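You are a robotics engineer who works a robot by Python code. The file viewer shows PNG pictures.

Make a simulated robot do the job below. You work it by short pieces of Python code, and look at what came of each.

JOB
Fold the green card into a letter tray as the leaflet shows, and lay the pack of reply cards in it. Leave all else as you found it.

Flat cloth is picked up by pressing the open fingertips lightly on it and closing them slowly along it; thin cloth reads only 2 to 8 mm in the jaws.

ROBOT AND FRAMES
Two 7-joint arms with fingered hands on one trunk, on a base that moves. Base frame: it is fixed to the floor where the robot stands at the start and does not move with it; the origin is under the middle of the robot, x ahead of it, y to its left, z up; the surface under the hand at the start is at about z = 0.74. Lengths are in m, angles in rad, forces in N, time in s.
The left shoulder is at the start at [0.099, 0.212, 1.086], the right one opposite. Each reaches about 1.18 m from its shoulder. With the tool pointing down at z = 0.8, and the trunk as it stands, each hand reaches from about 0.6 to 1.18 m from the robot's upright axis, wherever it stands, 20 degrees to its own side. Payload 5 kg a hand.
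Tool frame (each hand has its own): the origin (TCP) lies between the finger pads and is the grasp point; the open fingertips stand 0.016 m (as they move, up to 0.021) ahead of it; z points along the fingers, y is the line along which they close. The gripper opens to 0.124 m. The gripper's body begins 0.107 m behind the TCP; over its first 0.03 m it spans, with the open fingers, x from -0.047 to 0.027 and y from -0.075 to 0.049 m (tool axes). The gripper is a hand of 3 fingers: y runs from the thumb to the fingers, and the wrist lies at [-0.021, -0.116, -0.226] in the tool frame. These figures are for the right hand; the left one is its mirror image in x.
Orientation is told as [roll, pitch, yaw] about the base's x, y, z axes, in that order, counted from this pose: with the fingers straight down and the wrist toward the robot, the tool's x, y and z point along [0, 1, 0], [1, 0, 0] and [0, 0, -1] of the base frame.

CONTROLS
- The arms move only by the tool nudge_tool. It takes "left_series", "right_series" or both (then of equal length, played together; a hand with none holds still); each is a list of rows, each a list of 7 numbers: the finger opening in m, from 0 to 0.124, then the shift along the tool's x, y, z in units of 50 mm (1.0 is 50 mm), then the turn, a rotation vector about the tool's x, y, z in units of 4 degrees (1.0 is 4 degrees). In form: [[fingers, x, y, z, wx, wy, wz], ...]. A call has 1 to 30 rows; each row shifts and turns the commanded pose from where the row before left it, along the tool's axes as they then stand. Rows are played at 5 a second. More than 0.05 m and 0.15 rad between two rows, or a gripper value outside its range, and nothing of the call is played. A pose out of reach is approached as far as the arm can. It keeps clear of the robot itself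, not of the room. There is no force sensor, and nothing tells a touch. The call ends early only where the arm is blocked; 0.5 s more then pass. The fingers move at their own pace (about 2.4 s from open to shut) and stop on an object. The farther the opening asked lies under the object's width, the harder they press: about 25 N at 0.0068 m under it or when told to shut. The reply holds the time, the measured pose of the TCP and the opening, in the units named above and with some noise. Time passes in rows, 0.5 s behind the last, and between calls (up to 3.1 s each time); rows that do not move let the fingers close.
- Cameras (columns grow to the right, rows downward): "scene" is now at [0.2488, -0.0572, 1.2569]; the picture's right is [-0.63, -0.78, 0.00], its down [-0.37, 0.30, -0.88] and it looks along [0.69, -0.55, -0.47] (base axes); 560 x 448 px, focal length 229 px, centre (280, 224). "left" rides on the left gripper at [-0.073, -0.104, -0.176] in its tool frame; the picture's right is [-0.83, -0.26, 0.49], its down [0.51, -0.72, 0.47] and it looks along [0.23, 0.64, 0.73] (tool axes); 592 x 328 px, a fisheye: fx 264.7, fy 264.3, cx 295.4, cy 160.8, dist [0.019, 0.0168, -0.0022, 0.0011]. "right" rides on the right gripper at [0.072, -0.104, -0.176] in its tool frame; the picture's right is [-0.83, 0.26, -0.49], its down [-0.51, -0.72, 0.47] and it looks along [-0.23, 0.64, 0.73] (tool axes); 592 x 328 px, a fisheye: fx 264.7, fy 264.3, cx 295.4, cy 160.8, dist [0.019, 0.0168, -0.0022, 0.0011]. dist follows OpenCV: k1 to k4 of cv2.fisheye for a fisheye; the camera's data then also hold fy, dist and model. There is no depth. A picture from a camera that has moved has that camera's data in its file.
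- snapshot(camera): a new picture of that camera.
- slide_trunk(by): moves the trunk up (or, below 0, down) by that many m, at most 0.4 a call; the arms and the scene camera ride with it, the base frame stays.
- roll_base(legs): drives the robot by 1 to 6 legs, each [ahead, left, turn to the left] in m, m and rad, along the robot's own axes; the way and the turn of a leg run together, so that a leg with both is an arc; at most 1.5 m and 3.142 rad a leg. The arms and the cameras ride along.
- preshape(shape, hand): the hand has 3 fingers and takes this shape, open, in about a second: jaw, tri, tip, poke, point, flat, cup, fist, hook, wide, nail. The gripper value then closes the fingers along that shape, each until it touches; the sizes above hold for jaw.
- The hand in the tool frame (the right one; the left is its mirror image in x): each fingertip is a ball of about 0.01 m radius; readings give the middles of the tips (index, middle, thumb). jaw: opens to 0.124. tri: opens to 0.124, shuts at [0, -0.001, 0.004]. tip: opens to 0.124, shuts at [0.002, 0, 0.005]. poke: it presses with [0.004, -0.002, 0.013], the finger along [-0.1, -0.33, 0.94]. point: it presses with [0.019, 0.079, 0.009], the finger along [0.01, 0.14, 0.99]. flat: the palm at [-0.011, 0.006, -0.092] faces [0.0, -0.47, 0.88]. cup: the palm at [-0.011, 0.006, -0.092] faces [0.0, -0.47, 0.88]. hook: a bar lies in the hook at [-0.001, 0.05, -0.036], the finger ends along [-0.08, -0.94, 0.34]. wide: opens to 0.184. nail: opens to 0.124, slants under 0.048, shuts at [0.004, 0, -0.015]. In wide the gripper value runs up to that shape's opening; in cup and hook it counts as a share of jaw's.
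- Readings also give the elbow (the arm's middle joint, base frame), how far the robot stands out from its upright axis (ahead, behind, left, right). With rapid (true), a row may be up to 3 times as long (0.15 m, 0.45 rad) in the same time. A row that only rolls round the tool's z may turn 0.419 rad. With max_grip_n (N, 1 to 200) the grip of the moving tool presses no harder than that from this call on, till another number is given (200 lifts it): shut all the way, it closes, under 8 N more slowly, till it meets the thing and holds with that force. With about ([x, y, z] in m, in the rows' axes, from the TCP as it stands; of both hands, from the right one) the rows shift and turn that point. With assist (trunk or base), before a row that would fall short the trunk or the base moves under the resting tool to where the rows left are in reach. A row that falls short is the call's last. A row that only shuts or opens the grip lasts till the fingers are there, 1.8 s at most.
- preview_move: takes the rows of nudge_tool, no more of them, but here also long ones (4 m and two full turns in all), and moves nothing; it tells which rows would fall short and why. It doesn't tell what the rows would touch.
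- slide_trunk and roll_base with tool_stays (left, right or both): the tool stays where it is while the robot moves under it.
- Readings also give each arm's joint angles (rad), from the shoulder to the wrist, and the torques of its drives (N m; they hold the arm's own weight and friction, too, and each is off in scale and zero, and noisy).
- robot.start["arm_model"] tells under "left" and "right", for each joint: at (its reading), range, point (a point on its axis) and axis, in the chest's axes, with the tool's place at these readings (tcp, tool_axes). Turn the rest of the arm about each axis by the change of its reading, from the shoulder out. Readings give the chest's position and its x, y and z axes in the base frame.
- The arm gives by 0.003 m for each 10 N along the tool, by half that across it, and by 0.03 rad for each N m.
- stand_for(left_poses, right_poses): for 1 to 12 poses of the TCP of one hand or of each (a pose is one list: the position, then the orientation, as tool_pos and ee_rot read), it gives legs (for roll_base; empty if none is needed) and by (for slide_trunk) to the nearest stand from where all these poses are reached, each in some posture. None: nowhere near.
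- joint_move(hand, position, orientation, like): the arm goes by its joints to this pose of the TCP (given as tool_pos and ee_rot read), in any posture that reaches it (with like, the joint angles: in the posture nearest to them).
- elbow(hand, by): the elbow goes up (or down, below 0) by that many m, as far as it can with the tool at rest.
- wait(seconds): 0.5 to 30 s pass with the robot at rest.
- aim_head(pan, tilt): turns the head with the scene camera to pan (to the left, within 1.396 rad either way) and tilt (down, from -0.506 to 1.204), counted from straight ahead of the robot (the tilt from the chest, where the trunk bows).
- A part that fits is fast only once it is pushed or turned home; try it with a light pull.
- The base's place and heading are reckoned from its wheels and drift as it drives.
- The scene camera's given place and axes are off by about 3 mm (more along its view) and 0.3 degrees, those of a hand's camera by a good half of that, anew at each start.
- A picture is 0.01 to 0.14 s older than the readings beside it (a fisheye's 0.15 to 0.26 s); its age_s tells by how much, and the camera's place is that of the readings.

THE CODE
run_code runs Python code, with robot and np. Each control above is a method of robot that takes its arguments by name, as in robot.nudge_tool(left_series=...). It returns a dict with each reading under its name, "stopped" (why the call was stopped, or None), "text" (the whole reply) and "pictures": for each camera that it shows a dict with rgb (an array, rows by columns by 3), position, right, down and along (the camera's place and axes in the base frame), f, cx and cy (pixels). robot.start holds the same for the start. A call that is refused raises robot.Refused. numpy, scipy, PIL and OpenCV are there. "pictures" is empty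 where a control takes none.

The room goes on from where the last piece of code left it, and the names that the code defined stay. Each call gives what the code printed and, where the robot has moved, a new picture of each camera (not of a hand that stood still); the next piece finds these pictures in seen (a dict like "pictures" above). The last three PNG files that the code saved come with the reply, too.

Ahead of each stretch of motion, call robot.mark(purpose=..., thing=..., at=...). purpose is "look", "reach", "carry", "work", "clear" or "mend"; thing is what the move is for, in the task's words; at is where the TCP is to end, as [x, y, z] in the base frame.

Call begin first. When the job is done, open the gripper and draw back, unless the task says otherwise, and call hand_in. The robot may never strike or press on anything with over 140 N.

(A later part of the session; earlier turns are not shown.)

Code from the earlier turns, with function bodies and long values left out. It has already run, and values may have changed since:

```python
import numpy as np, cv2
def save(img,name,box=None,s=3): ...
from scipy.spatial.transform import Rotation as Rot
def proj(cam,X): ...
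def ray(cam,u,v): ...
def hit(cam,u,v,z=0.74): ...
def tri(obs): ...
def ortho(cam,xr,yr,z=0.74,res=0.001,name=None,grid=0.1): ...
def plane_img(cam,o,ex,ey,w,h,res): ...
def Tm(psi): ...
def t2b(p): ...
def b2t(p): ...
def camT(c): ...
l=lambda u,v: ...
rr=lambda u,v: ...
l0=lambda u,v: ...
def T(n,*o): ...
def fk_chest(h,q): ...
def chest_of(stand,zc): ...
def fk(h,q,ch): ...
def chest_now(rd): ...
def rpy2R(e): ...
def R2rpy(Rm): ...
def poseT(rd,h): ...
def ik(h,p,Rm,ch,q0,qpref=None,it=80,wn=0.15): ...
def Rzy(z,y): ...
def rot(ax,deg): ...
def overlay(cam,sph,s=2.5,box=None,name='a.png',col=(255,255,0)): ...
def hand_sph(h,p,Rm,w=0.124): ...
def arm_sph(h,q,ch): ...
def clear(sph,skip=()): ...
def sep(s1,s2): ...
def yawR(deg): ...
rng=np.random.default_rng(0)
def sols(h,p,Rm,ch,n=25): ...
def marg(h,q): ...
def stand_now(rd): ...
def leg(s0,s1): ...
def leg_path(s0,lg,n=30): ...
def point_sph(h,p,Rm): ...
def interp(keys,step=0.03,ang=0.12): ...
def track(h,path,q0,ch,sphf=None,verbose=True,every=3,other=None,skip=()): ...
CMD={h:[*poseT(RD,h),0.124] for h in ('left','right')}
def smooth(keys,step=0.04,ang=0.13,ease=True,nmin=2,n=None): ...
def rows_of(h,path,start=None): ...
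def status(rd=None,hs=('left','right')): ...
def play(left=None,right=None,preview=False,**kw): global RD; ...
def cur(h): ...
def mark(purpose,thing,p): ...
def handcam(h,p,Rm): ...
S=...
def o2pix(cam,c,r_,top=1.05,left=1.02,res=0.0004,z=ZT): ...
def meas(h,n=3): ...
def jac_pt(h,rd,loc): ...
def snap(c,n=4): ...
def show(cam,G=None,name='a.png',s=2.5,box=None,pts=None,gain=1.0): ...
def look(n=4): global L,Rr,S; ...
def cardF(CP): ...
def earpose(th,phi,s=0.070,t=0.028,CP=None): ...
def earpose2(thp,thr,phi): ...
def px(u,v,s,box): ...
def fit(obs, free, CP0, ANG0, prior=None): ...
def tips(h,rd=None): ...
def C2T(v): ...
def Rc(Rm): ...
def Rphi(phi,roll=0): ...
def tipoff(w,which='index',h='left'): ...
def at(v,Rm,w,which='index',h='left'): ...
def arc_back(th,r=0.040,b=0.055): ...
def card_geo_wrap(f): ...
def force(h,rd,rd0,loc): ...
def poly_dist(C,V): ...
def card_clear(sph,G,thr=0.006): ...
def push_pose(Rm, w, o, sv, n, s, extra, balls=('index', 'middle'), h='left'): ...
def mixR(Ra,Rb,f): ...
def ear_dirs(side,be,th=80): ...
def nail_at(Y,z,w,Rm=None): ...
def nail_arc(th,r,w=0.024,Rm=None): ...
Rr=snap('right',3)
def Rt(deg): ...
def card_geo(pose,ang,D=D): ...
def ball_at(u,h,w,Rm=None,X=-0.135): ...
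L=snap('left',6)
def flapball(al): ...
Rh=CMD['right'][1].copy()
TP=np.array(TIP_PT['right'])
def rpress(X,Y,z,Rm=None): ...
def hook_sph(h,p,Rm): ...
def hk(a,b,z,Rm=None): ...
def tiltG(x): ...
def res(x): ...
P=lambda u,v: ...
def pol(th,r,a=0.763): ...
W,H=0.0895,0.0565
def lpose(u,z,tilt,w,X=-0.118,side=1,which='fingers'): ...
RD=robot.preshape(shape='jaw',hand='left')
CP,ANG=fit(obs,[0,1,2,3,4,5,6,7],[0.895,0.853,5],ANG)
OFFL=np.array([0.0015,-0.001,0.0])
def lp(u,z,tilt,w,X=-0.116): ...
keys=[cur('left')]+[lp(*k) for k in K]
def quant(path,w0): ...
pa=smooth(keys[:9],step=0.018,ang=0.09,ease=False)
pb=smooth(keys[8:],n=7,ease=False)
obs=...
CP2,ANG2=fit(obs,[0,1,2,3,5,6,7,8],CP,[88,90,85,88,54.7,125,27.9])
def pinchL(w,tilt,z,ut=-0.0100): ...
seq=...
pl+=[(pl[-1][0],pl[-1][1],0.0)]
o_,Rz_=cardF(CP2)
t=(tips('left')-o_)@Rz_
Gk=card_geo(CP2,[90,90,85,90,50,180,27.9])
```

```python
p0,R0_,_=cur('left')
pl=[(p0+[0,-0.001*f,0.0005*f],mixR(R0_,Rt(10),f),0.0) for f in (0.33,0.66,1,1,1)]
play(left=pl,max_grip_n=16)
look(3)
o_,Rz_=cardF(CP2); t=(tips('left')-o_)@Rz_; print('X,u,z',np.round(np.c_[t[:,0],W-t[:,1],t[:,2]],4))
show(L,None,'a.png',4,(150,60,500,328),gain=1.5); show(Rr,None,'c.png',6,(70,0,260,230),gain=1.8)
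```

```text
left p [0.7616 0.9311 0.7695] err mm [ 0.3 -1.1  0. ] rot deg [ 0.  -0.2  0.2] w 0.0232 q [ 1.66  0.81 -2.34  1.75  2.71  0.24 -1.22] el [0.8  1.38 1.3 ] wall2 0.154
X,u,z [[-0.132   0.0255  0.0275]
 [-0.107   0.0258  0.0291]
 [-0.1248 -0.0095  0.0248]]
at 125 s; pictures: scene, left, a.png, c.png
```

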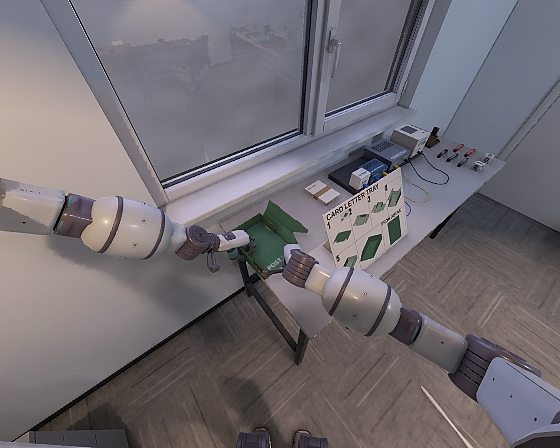

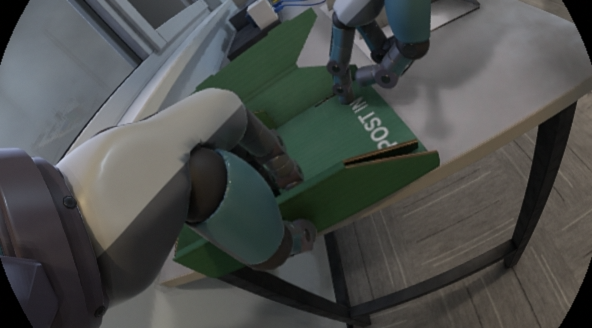

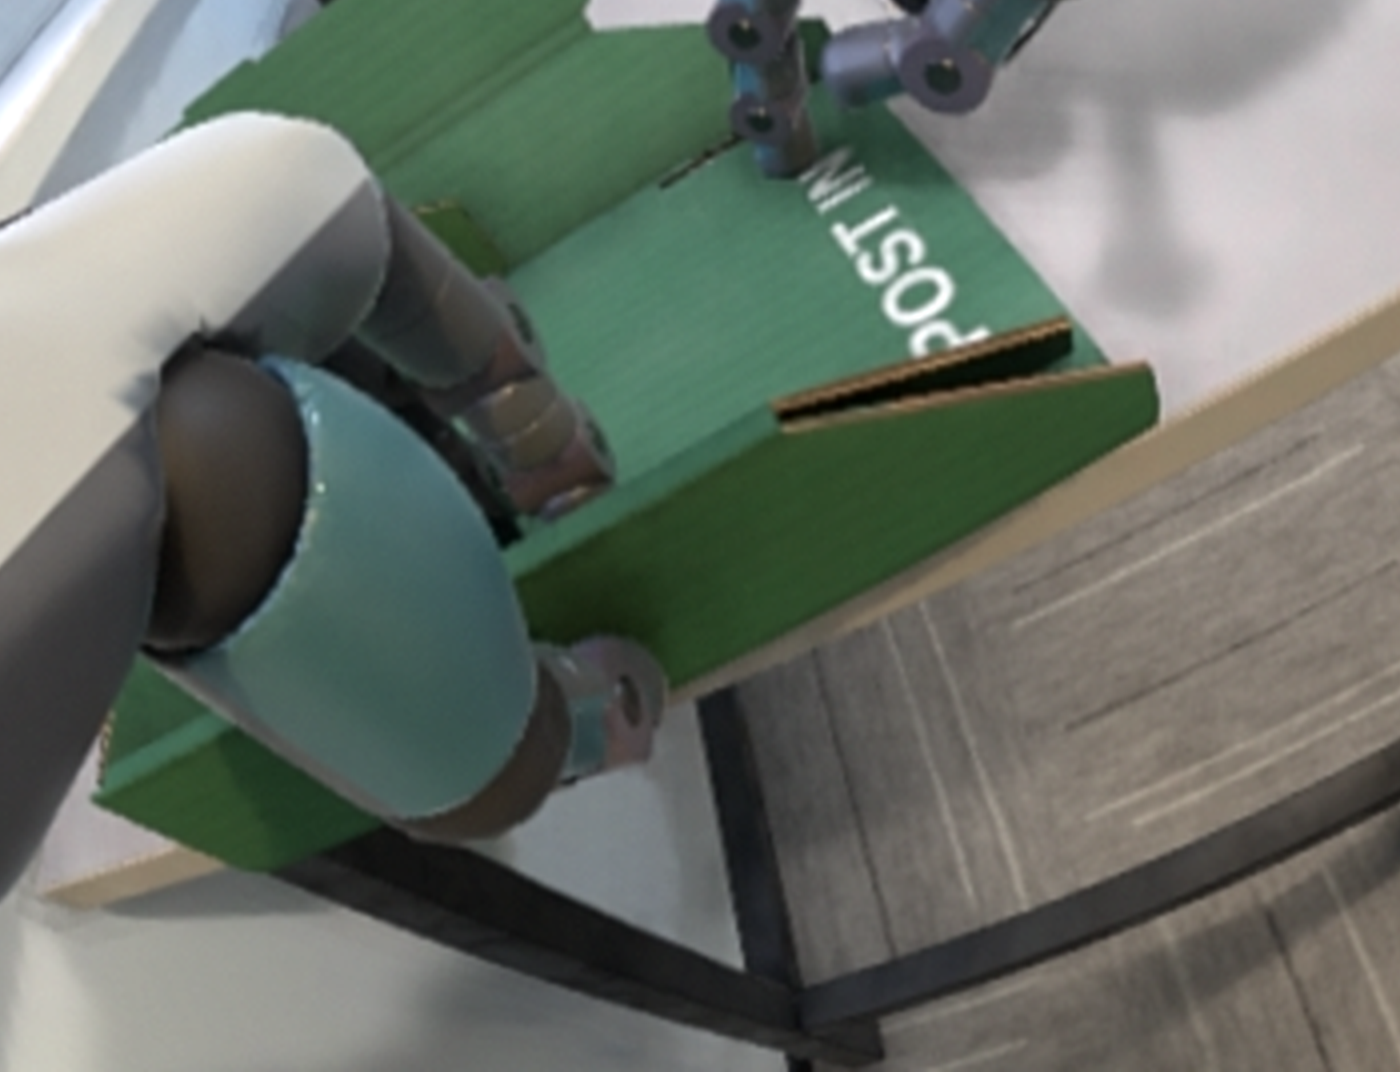

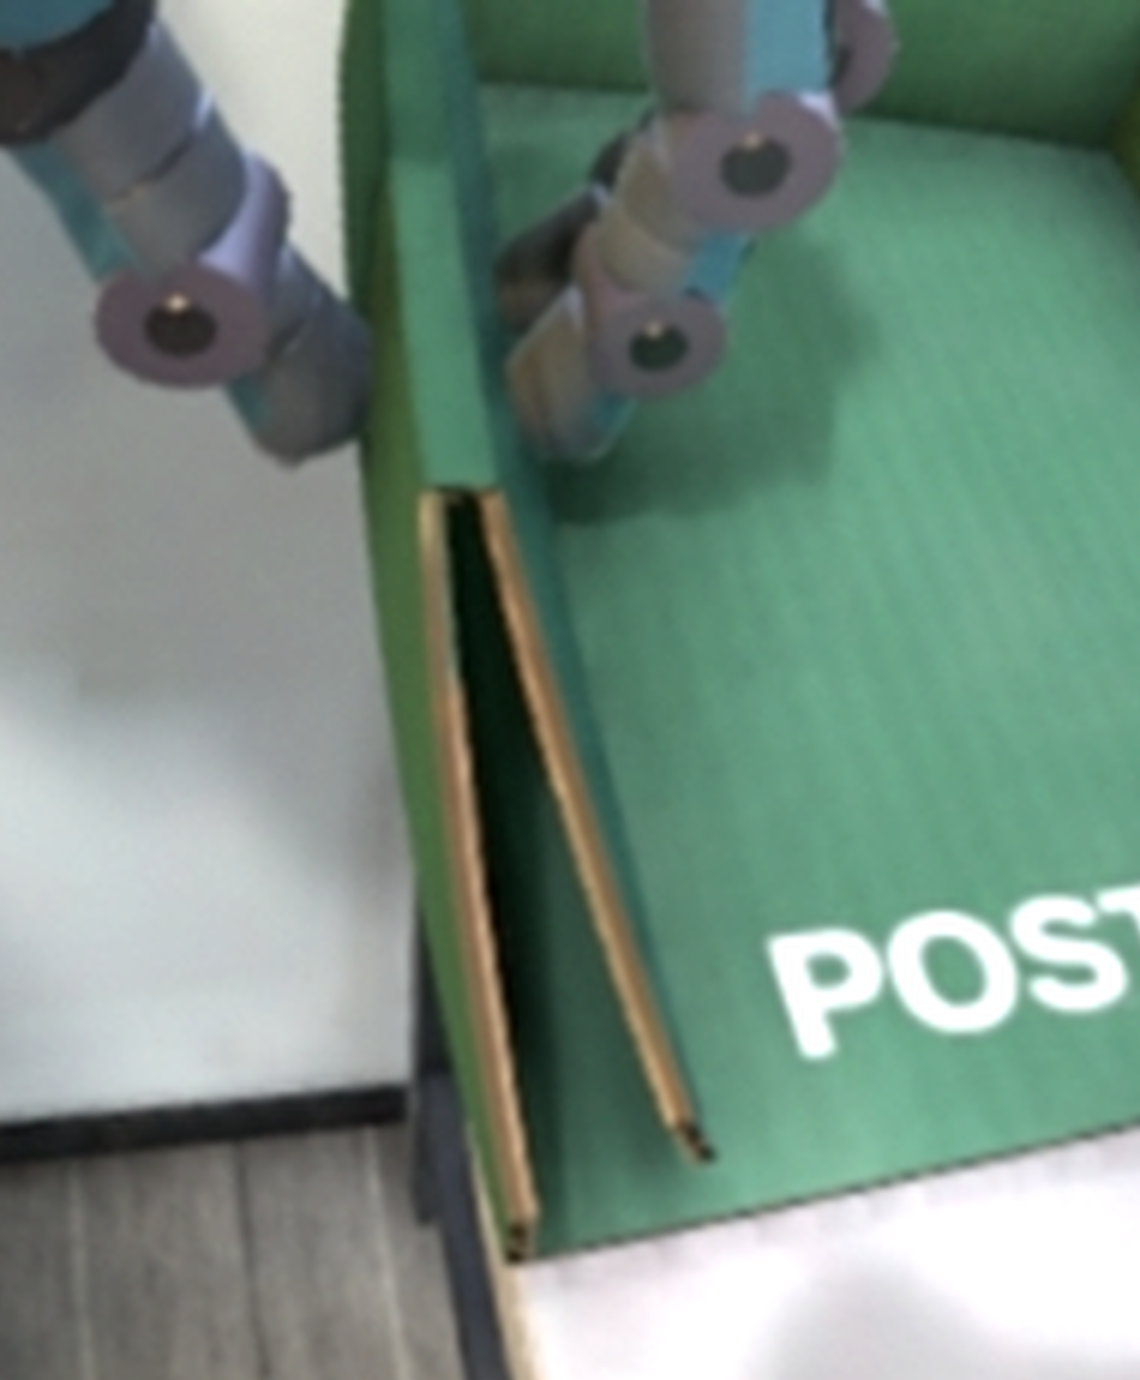

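```python
look(8)
PR=lambda u,v:px(u,v,6,(70,0)); PL=lambda u,v:px(u,v,4,(150,60))
pts={'flap front top':((681,1122),(1068,320)),'flap root':((492,497),(778,408)),'wall top':((430,497),(782,431)),'wall front top':((518,1220),(1146,365)),'wall front bot':((513,1256),(1157,412)),'flap front bot':((706,1157),(1070,352))}
o_,Rz_=cardF(CP2)
for k,(r_,l_) in pts.items():
    X,e=tri([(Rr,*PR(*r_)),(L,*PL(*l_))]); c=(X-o_)@Rz_; print(k,'X %.4f u %.4f z %.4f'%(c[0],W-c[1],c[2]),e)
def gam(cam,name,s,box,g=0.5,gain=1.3):
    c=dict(cam); c['rgb']=np.clip(255*(cam['rgb']/255.)**g*gain,0,255).astype(np.uint8); show(c,None,name,s,box)
gam(Rr,'a.png',7,(100,0,230,215),0.55,1.25); gam(L,'b.png',9,(320,120,460,200),0.55,1.25)
print(RD['left_fingertips'],RD['left_joint torques'])
```

```text
flap front top X -0.2389 u 0.0210 z 0.0150 [array([ 1. , -1.7]), array([1.4, 0.6])]
flap root X -0.1793 u 0.0060 z 0.0512 [array([ 0.4, -0.6]), array([0.5, 0.4])]
wall top X -0.1787 u -0.0005 z 0.0516 [array([ 1. , -1.3]), array([1.3, 0.8])]
wall front top X -0.2460 u 0.0006 z 0.0145 [array([ 1.3, -2.2]), array([1.9, 0.7])]
wall front bot X -0.2452 u 0.0006 z -0.0001 [array([ 0.7, -1.1]), array([1. , 0.4])]
flap front bot X -0.2380 u 0.0265 z 0.0000 [array([ 0.6, -0.9]), array([0.8, 0.4])]
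[[-0.0094, 0.0207, 0.0048], [0.0155, 0.0218, 0.0035], [-0.0015, -0.0141, 0.0015]] [24.24, 9.27, 12.03, -4.14, 0.12, -0.28, -0.08]
at 125 s; pictures: a.png, b.png
```

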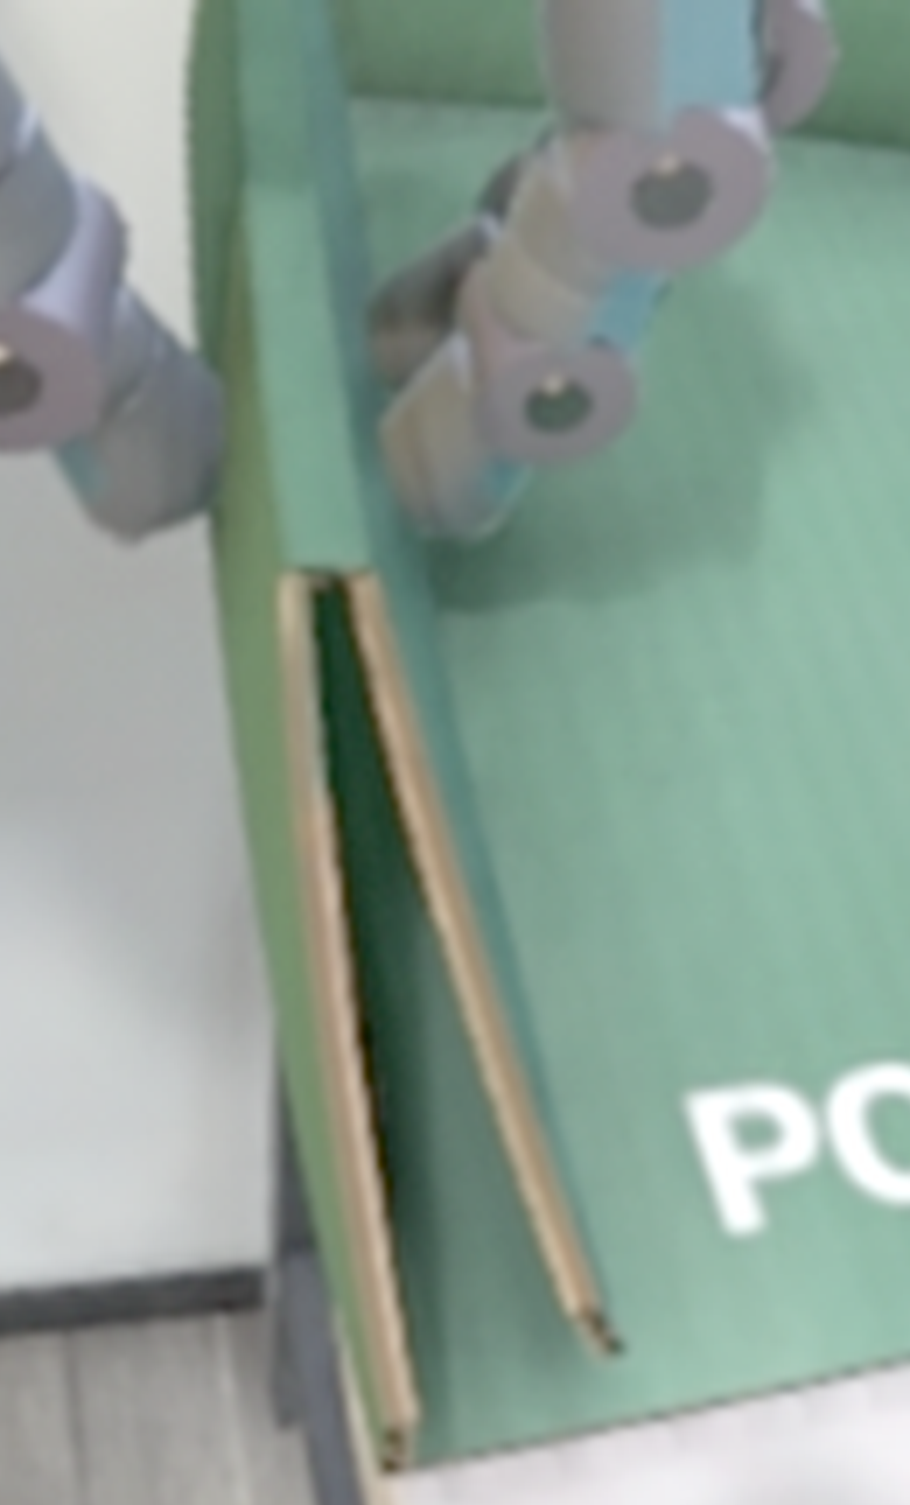

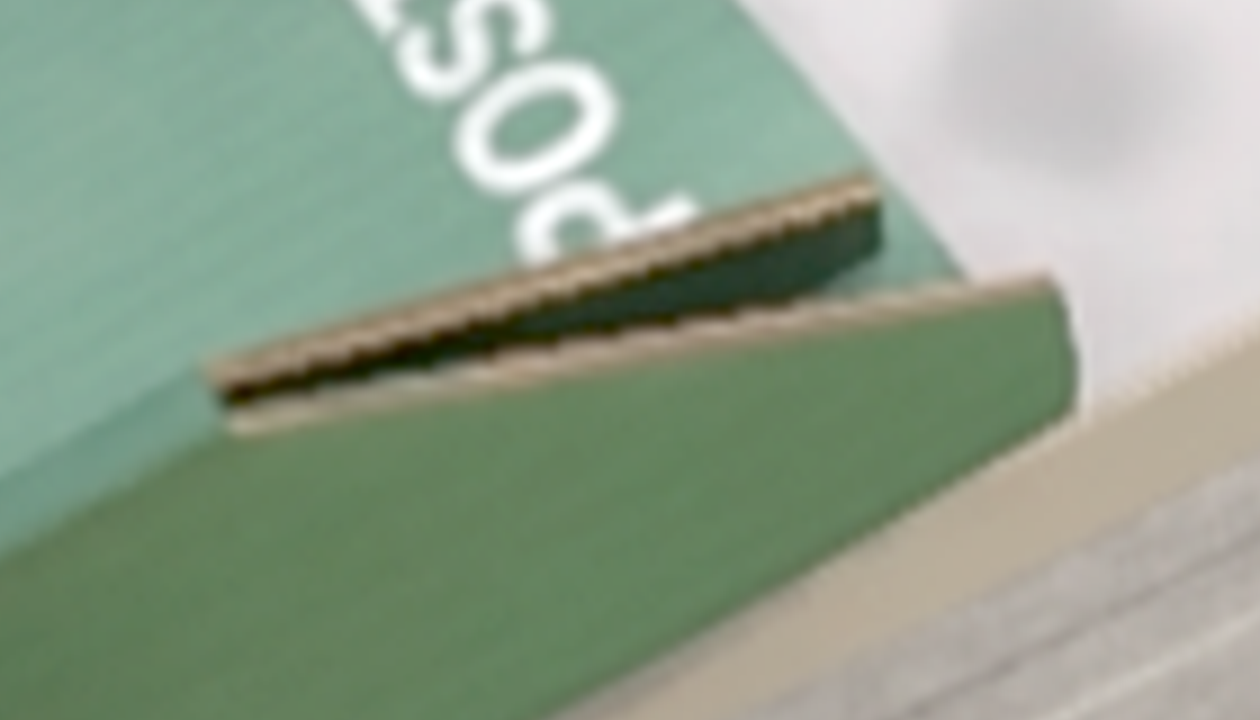

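```python
CP=list(CP2); ch=chest_now(RD); ql=np.array(RD['left_joint angles'])
def selfmotion(h,p,Rm,q,ch,n=60,ds=0.08):
    out=[]
    for sg in (1,-1):
        qq=q.copy(); prev=None; seq=[]
        for i in range(n):
            qq,e=ik(h,p,Rm,ch,qq,it=20)
            if e>1e-3: break
            pc,Rc_,pts,axs=fk(h,qq,ch); J=np.vstack([np.cross(axs,pc-pts).T,0.3*axs.T]); nv=np.linalg.svd(J)[2][-1]
            if prev is None: nv=nv*sg*np.sign(nv[2])
            elif nv@prev<0: nv=-nv
            seq.append((qq.copy(),pts[3])); prev=nv; qq=qq+ds*nv
        out=seq[::-1]+out if sg==-1 else seq
    return out
for tilt in (10,-10):
    k=lp(0.034,0.016,tilt,0.028)
    if tilt==10: k=cur('left')
    q,e=ik('left',k[0],k[1],ch,ql); print('tilt',tilt,e,np.round(q,2))
    for qq,el in selfmotion('left',k[0],k[1],q,ch)[::6]: print('  ',np.round(qq,2),np.round(el,2))
x=play(left=smooth([cur('left'),lp(0.034,0.016,-10,0.028)],n=5),preview=True)
```

```text
tilt 10 2.5275738638092633e-05 [ 1.65  0.82 -2.34  1.76  2.71  0.24 -1.22]
   [ 1.77  0.72 -2.54  1.76  2.4   0.32 -0.8 ] [0.81 1.34 1.33]
   [ 1.68  0.8  -2.39  1.76  2.62  0.25 -1.1 ] [0.8  1.37 1.31]
   [ 1.61  0.85 -2.27  1.76  2.85  0.22 -1.4 ] [0.8  1.4  1.29]
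   [ 1.6   0.85 -2.25  1.76  2.88  0.22 -1.44] [0.8  1.4  1.28]
   [ 1.6   0.85 -2.25  1.76  2.88  0.22 -1.44] [0.8  1.4  1.28]
   [ 1.6   0.85 -2.25  1.76  2.88  0.22 -1.44] [0.8  1.4  1.28]
   [ 1.6   0.85 -2.25  1.76  2.88  0.22 -1.44] [0.8  1.4  1.28]
   [ 1.6   0.85 -2.25  1.76  2.88  0.22 -1.44] [0.8  1.4  1.28]
   [ 1.6   0.85 -2.25  1.76  2.88  0.22 -1.44] [0.8  1.4  1.28]
   [ 1.6   0.85 -2.25  1.76  2.88  0.22 -1.44] [0.8  1.4  1.28]
   [ 1.6   0.85 -2.25  1.76  2.88  0.22 -1.44] [0.8  1.4  1.28]
   [ 1.6   0.85 -2.25  1.76  2.88  0.22 -1.44] [0.8  1.4  1.28]
tilt -10 0.24194037581071695 [ 2.02  0.4  -2.54  1.76  2.83  0.15 -0.89]
5 rows; left hand would fall short: row 3, 4 (row 3: joint 3, 5 at its end (1 is at the shoulder); short by 0.002 m and 0.087 rad; another posture of the arm reaches the last pose; with assist the robot looks for a place from which the rows are in reach)
left fingertips at the last pose, as now bent (base frame): [[1.174, -0.104, 0.758], [1.189, -0.124, 0.758], [1.206, -0.089, 0.766]]
at 125 s; pictures: scene
```

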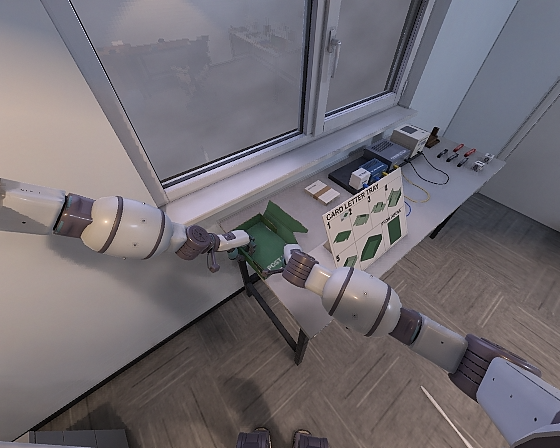

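```python
def tcpL(u,z,tilt,w,X=-0.119):
    Rm=Rt(tilt); return (C2T([X,W-u,z])-OFFL,Rm,w)
o_,Rz_=cardF(CP); c=(cur('left')[0]+OFFL-o_)@Rz_; print('now X,u,z',c[0],W-c[1],c[2])
pl=[tcpL(0.008,0.0285,10,0.027),tcpL(0.0105,0.0255,9,0.027),tcpL(0.012,0.021,7.5,0.027),tcpL(0.0125,0.0175,6,0.027)]
pl+=[tcpL(0.0115,0.0172,6,0.0),tcpL(0.009,0.0175,6,0.0),tcpL(0.007,0.018,6,0.0),tcpL(0.006,0.0185,6,0.0),tcpL(0.006,0.019,6,0.0),tcpL(0.006,0.019,6,0.0)]
mark('work','left flap of the green card (press its tabs into the slots)',pl[-1][0])
play(left=pl,max_grip_n=25)
look(3)
t=(tips('left')-o_)@Rz_; print('X,u,z',np.round(np.c_[t[:,0],W-t[:,1],t[:,2]],4),RD['left_fingertips'])
show(L,None,'a.png',4,(150,60,500,328),gain=1.5); gam(Rr,'c.png',6,(70,0,260,230),0.65,1.3)
```

```text
now X,u,z -0.12176779418094523 0.004054030843546219 0.02866600368599559
left p [0.7667 0.9264 0.7608] err mm [ 2.5 -4.1  1. ] rot deg [-0.2 -0.1 -0.1] w 0.0233 q [ 1.71  0.74 -2.43  1.71  2.74  0.21 -1.18] el [0.8  1.34 1.32] wall2 0.147
X,u,z [[-0.1277  0.0302  0.0174]
 [-0.1028  0.0312  0.0189]
 [-0.1193 -0.0069  0.0165]] [[-0.0094, 0.0207, 0.0048], [0.0155, 0.0218, 0.0035], [-0.0011, -0.0163, 0.0018]]
at 127 s; pictures: scene, right, left, a.png, c.png
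```

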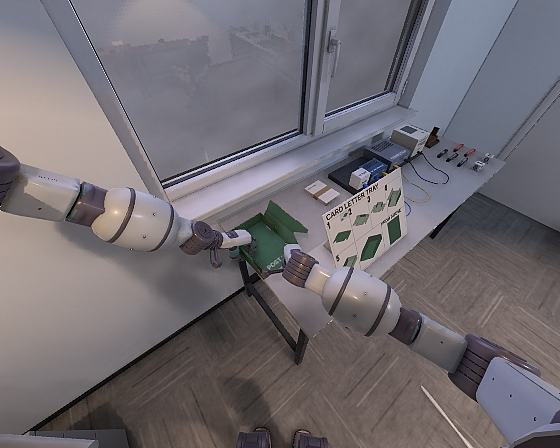

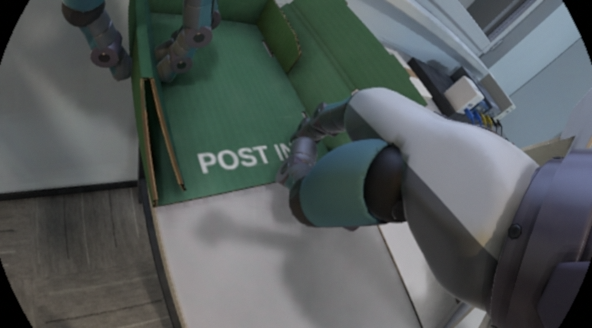

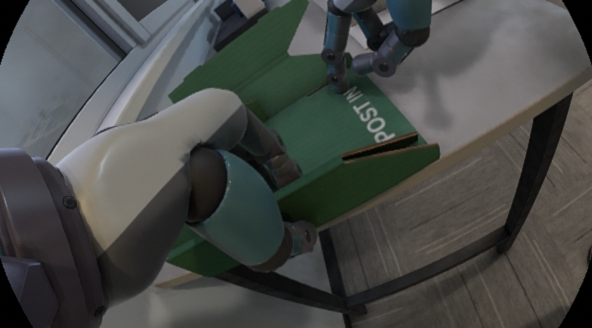

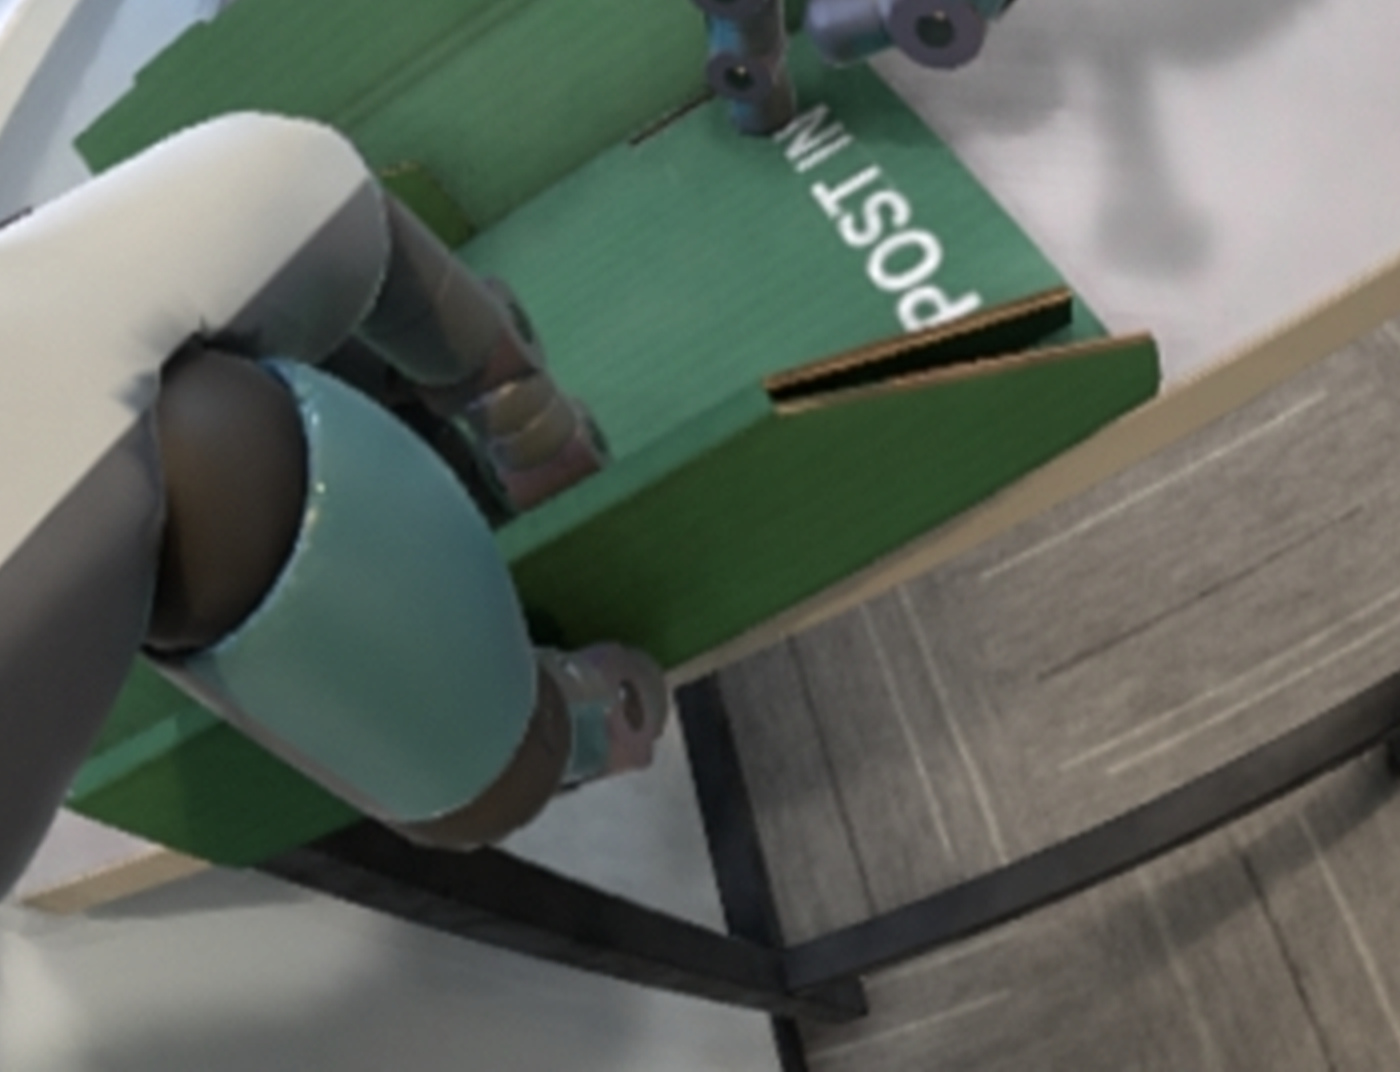

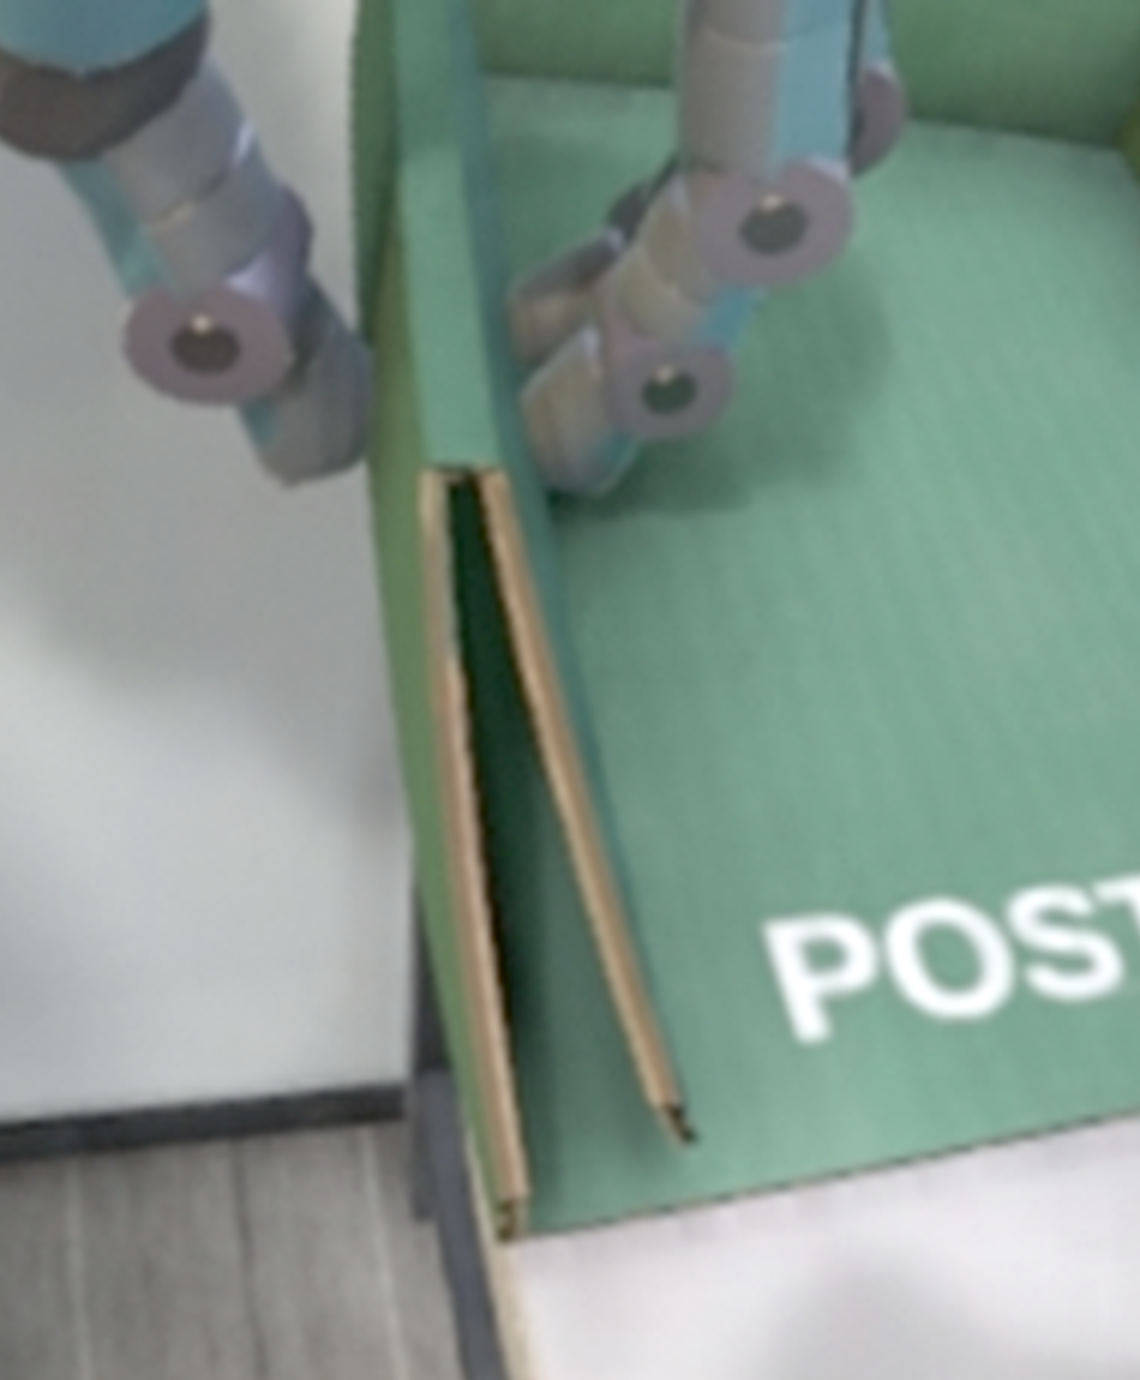

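```python
from scipy.optimize import minimize
CAMp=np.array([0.072,-0.104,-0.176]); CAMr=np.array([-0.83,0.26,-0.49]); CAMd=np.array([-0.51,-0.72,0.47]); CAMa=np.array([-0.23,0.64,0.73])
ANGc=[90,90,85,90,54,158,28]; Gc=card_geo(CP,ANGc)
ch=chest_now(RD); qr=np.array(RD['right_joint angles']); ql=np.array(RD['left_joint angles'])
othL=arm_sph('left',ql,ch)+hand_sph('left',*poseT(RD,'left'),0.02)
o_,Rz_=cardF(CP); print('cam now',(Rr['position']-o_)@Rz_)
def camfor(p,Rm):
    c=dict(Rr); c['position']=p+Rm@CAMp; c['right']=Rm@CAMr; c['down']=Rm@CAMd; c['along']=Rm@CAMa; return c
def cardmin(sph,G):
    C=np.array([c for c,_ in sph]); Rd=np.array([x for _,x in sph])
    return min((poly_dist(C,V)-Rd).min() for k,V in G.items() if not k.startswith('slot'))
def solve_view(cpos,tgts):
    best=None
    def cost(x,v=False):
        Rm=Rot.from_rotvec(x).as_matrix()@Rh; p=cpos-Rm@CAMp; sph=point_sph('right',p,Rm); cl=clear(sph); c=camfor(p,Rm)
        m=min(min(cl.values()),cardmin(sph,Gc),sep(sph,othL)-0.01); uv=proj(c,tgts)
        pen=np.maximum(0,uv[:,0]-265).sum()+np.maximum(0,40-uv[:,0]).sum()+np.maximum(0,15-uv[:,1]).sum()+np.maximum(0,uv[:,1]-310).sum()
        if v: return p,Rm,m,uv
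        return np.linalg.norm(x)+3*np.linalg.norm(p-CMD['right'][0])+200*max(0,0.012-m)+0.02*pen
    for i in range(8):
        o=minimize(cost,rng.normal(0,0.4,3),method='Nelder-Mead',options=dict(maxfev=250))
        if best is None or o.fun<best.fun: best=o
    p,Rm,m,uv=cost(best.x,True); q,e=ik('right',p,Rm,ch,qr); cl=clear(arm_sph('right',q,ch)); k=min(cl,key=cl.get)
    print('rot',np.round(np.degrees(best.x)),'tip',np.round((p+Rm@TP-o_)@Rz_,3),'m %.3f'%m,np.round(uv).tolist(),'q',np.round(q,2),'e %.3f'%e,k,round(cl[k],3)); return p,Rm
tg=np.array([C2T([-0.11,W-0.01,0.0]),C2T([-0.11,W-0.01,0.045]),C2T([-0.245,W-0.02,0])])
views={}
for X,z in ((-0.36,0.10),(-0.34,0.07),(-0.33,0.05),(-0.40,0.08)):
    print(X,z); views[(X,z)]=solve_view(C2T([X,W-0.009,z]),tg)
```

```text
cam now [-0.3084  0.1142  0.1767]
-0.36 0.1
rot [-22. -33.   9.] tip [-0.177 -0.11   0.073] m 0.012 [[76.0, 116.0], [93.0, 69.0], [71.0, 219.0]] q [ 0.5   0.56 -1.03  1.73 -0.84 -0.76  1.55] e 0.000 table 0.085
-0.34 0.07
rot [-31. -28.  15.] tip [-0.153 -0.108  0.058] m 0.012 [[92.0, 62.0], [125.0, 17.0], [66.0, 166.0]] q [ 0.58  0.53 -1.13  1.66 -0.87 -0.82  1.45] e 0.000 table 0.069
-0.33 0.05
rot [-34. -37.  12.] tip [-0.147 -0.111  0.074] m 0.012 [[72.0, 81.0], [107.0, 31.0], [56.0, 180.0]] q [ 0.53  0.48 -1.08  1.58 -1.17 -0.79  1.7 ] e 0.000 table 0.042
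-0.4 0.08
rot [-27. -27.  15.] tip [-0.211 -0.104  0.051] m 0.012 [[108.0, 54.0], [132.0, 17.0], [93.0, 117.0]] q [ 0.51  0.64 -1.11  1.78 -0.81 -0.8   1.44] e 0.000 table 0.091
at 127 s; pictures: none, as the robot has not moved
```

```python
Rv=Rot.from_rotvec(np.radians([-26,-27,16])).as_matrix()@Rh; pv=C2T([-0.385,W-0.009,0.088])-Rv@CAMp
p0=cur('right')
pr=smooth([p0,(p0[0]+[0,0,0.022],Rh,0.124),((p0[0]+pv)/2+[0,0,0.018],mixR(Rh,Rv,0.45),0.124),(pv,Rv,0.124)],step=0.02,ang=0.1)
qs=track('right',pr,qr,ch,sphf=point_sph,other=othL,every=2)
mm=[cardmin(point_sph('right',p,Rm),Gc) for p,Rm,w in pr]; print(np.round(mm,3)); print(proj(camfor(pv,Rv),tg))
if min(mm[3:])>0.009:
    mark('look','gap behind the left flap of the green card',pv)
    play(right=pr)
    Rr=snap('right',12)
    gam(Rr,'a.png',2.5,None,0.7,1.2)
    uv=proj(Rr,tg); u0,v0=uv.mean(0).astype(int); boxv=(max(0,u0-60),max(0,v0-75),u0+70,v0+85); print(boxv)
    gam(Rr,'b.png',8,boxv,0.5,1.3)
```

```text
0 [0.611 0.82  0.745] [ 0.66  0.49 -1.09  1.84  0.06 -1.32  1.14] e0.000 m0.68 table -0.006 el [0.09 0.73 0.98] sep 0.098
2 [0.613 0.816 0.764] [ 0.66  0.52 -1.1   1.88 -0.   -1.3   1.14] e0.000 m0.63 table 0.018 el [0.08 0.73 0.98] sep 0.105
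4 [0.621 0.792 0.767] [ 0.64  0.56 -1.12  1.88 -0.16 -1.16  1.16] e0.000 m0.63 table 0.033 el [0.06 0.72 0.99] sep 0.115
6 [0.627 0.773 0.767] [ 0.61  0.6  -1.13  1.86 -0.36 -1.01  1.22] e0.000 m0.65 table 0.033 el [0.04 0.72 0.99] sep 0.121
8 [0.632 0.757 0.763] [ 0.57  0.62 -1.13  1.81 -0.6  -0.86  1.33] e0.000 m0.70 table 0.025 el [0.02 0.72 0.99] sep 0.127
10 [0.635 0.749 0.76 ] [ 0.54  0.62 -1.11  1.77 -0.77 -0.78  1.42] e0.000 m0.75 table 0.018 el [0.01 0.73 0.98] sep 0.129
[-0.007  0.006  0.017  0.025  0.027  0.025  0.024  0.023  0.022  0.021  0.02 ]
[[107.0961  67.5144]
 [131.4409  28.5295]
 [ 89.8621 142.3749]]
right p [0.6358 0.7478 0.7598] err mm [ 0.8 -1.2 -0. ] rot deg [-0.1  0.2 -0.1] w 0.1191 q [ 0.55  0.62 -1.12  1.76 -0.76 -0.79  1.42] el [0.02 0.73 0.98] table 0.095
(np.int64(50), np.int64(4), np.int64(180), np.int64(164))
at 130 s; pictures: scene, right, a.png, b.png
```

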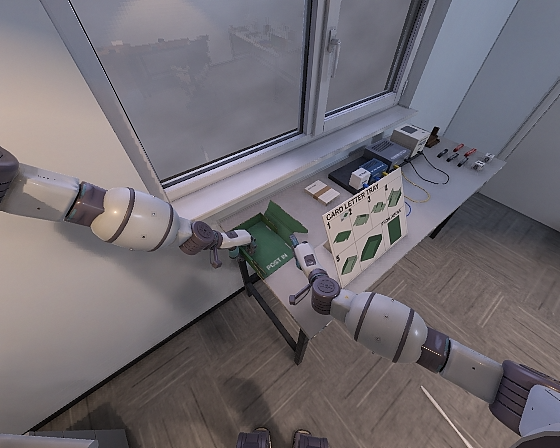

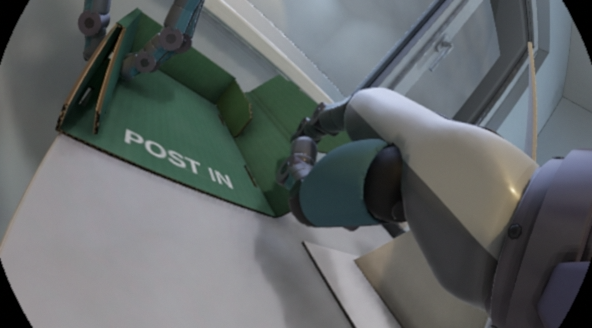

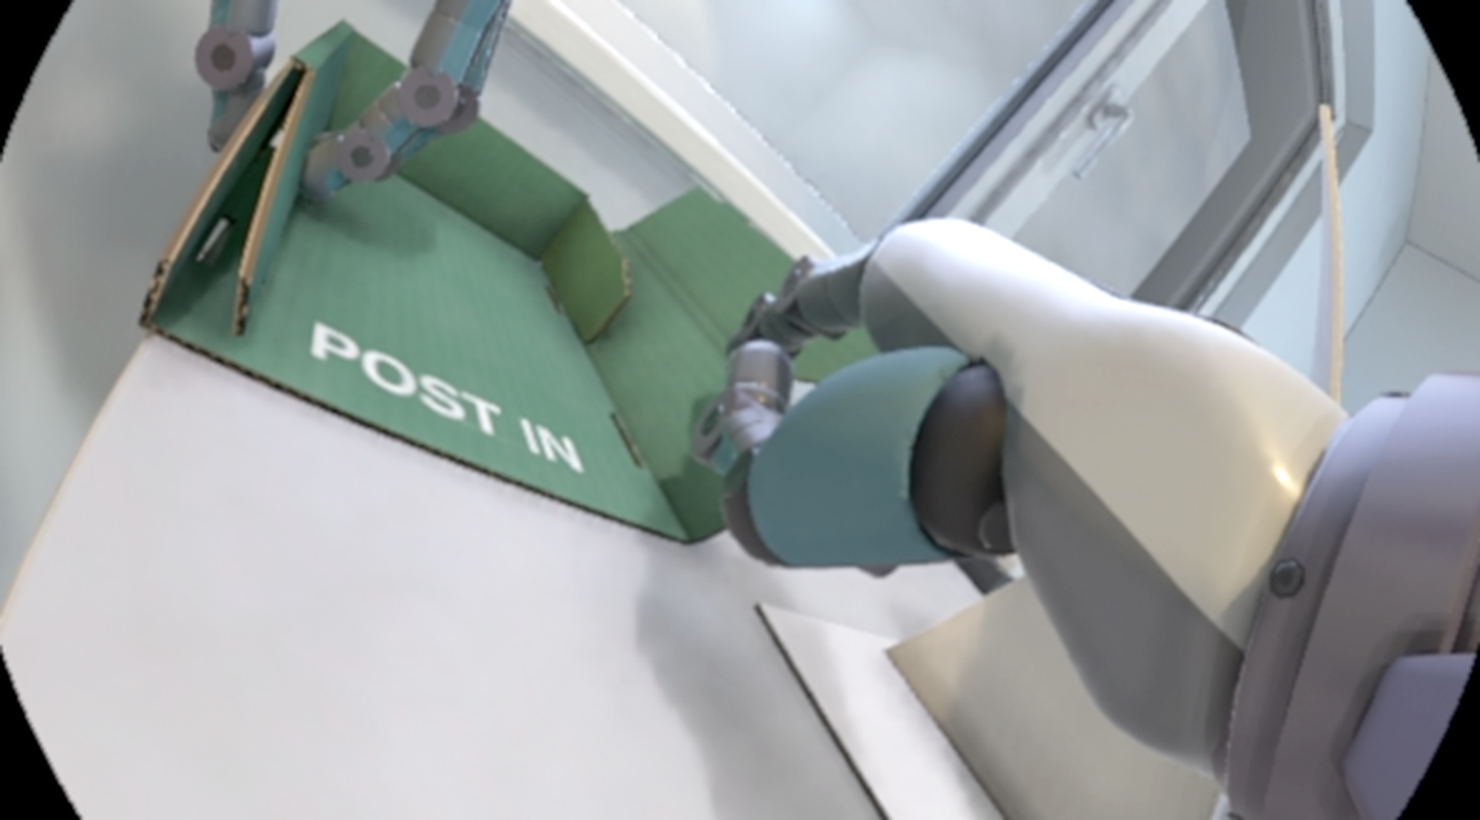

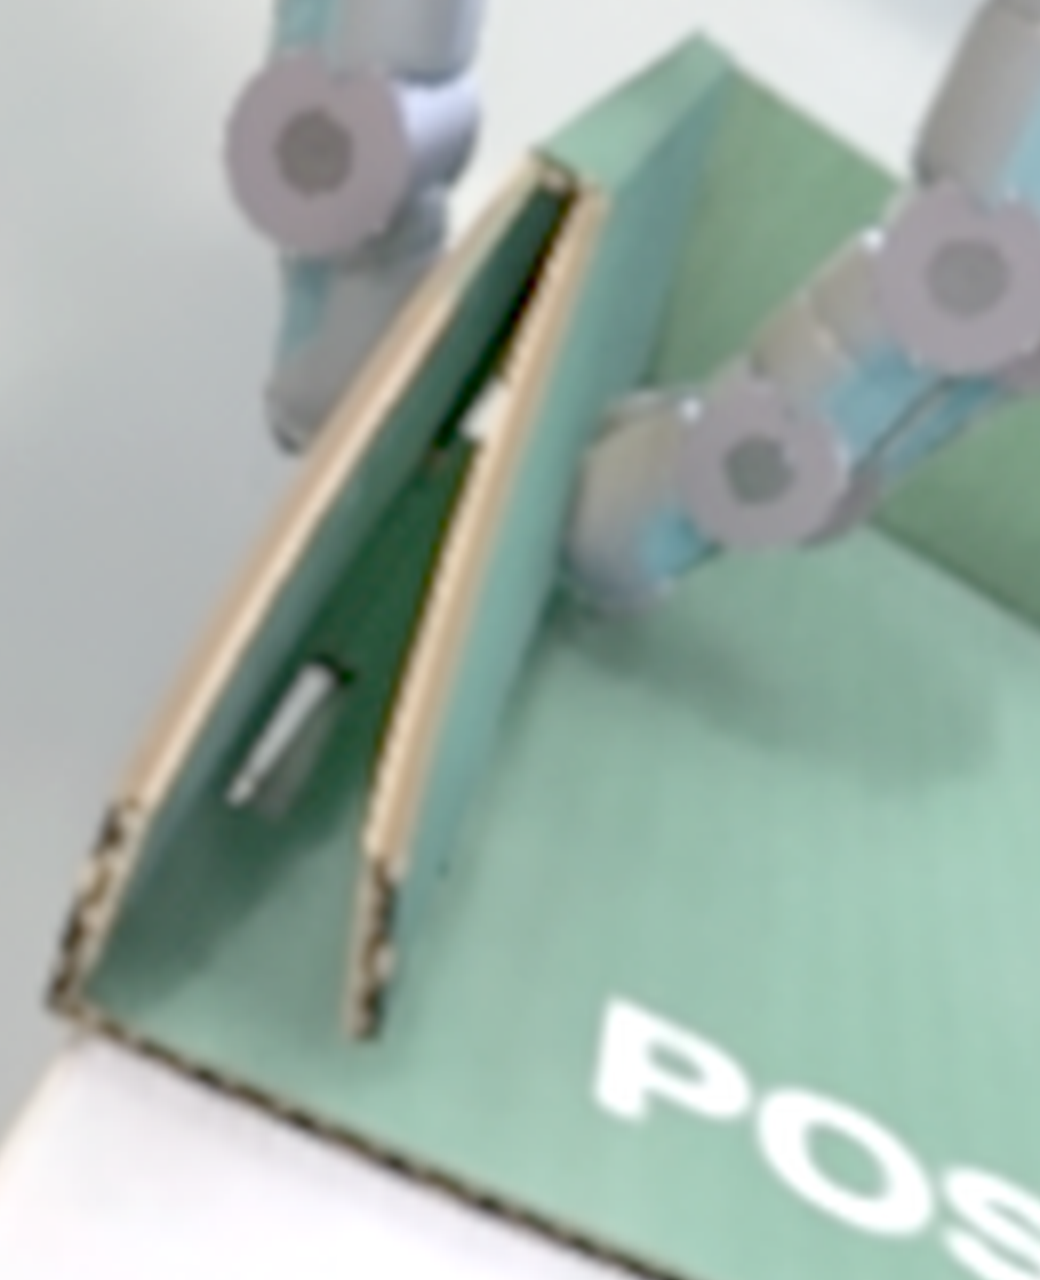

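```python
L=snap('left',8)
PR=lambda u,v:px(u,v,8,(50,4))
o_,Rz_=cardF(CP)
def onX(cam,uv,X):
    d=Rz_.T@ray(cam,*uv); c=Rz_.T@(cam['position']-o_); p=c+d*(X-c[0])/d[0]; return np.round([W-p[1],p[2]],4)
def onZ(cam,uv,z):
    d=Rz_.T@ray(cam,*uv); c=Rz_.T@(cam['position']-o_); p=c+d*(z-c[2])/d[2]; return np.round([p[0],W-p[1]],4)
pts={'flap front top':((386,862),(1068,295)),'flap root':((592,197),(772,387)),'wall top':((535,168),(776,408)),'wall front top':((125,803),(1148,339)),'wall front bot':((52,1008),(1159,390)),'flap front bot':((364,1040),(1072,326))}
for k,(r_,l_) in pts.items():
    X,e=tri([(Rr,*PR(*r_)),(L,*PL(*l_))]); c=(X-o_)@Rz_; print(k,'X %.4f u %.4f z %.4f'%(c[0],W-c[1],c[2]),e)
for k,uv,X in [('strip top outer',(538,150),-0.178),('strip top inner',(612,190),-0.178),('base top at wall',(90,1000),-0.245),('base bottom',(80,1020),-0.245),('base front 1',(400,1165),-0.245),('base front 2',(640,1268),-0.245),('flap bot',(364,1040),-0.238),('tab dot',(443,868),-0.207)]:
    print(k,onX(Rr,PR(*uv),X))
for k,uv in [('slot front out',(228,800)),('slot front in',(275,818)),('slot rear out',(312,660)),('slot rear in',(352,678)),('rear slot front out',(462,428)),('ear tip',(432,462))]: print(k,onZ(Rr,PR(*uv),0.001))
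gam(Rr,'a.png',16,(50,85,125,150),0.6,1.35); gam(L,'b.png',9,(320,120,460,200),0.55,1.25)
```

```text
flap front top X -0.2362 u 0.0180 z 0.0165 [array([ 3.9, -0.9]), array([2. , 2.1])]
flap root X -0.1776 u 0.0053 z 0.0530 [array([ 2. , -0.4]), array([1.4, 1.7])]
wall top X -0.1768 u -0.0001 z 0.0528 [array([ 3.1, -0.6]), array([2.2, 2.6])]
wall front top X -0.2435 u -0.0002 z 0.0152 [array([ 4.3, -0.7]), array([2.4, 2. ])]
wall front bot X -0.2435 u 0.0001 z -0.0017 [array([ 3.2, -0.5]), array([1.7, 1.4])]
flap front bot X -0.2363 u 0.0221 z 0.0026 [array([ 3. , -0.7]), array([1.6, 1.6])]
strip top outer [-0.0023  0.0529]
strip top inner [0.0054 0.0535]
base top at wall [ 0.0009 -0.0001]
base bottom [ 0.0008 -0.0019]
base front 1 [ 0.0263 -0.0017]
base front 2 [ 0.0463 -0.0016]
flap bot [0.0205 0.0023]
tab dot [0.0224 0.0026]
slot front out [-0.2108  0.0031]
slot front in [-0.2098  0.0073]
slot rear out [-0.1769  0.0033]
slot rear in [-0.1761  0.0077]
rear slot front out [-0.084   0.0037]
ear tip [-0.1037  0.0029]
at 130 s; pictures: a.png, b.png
```

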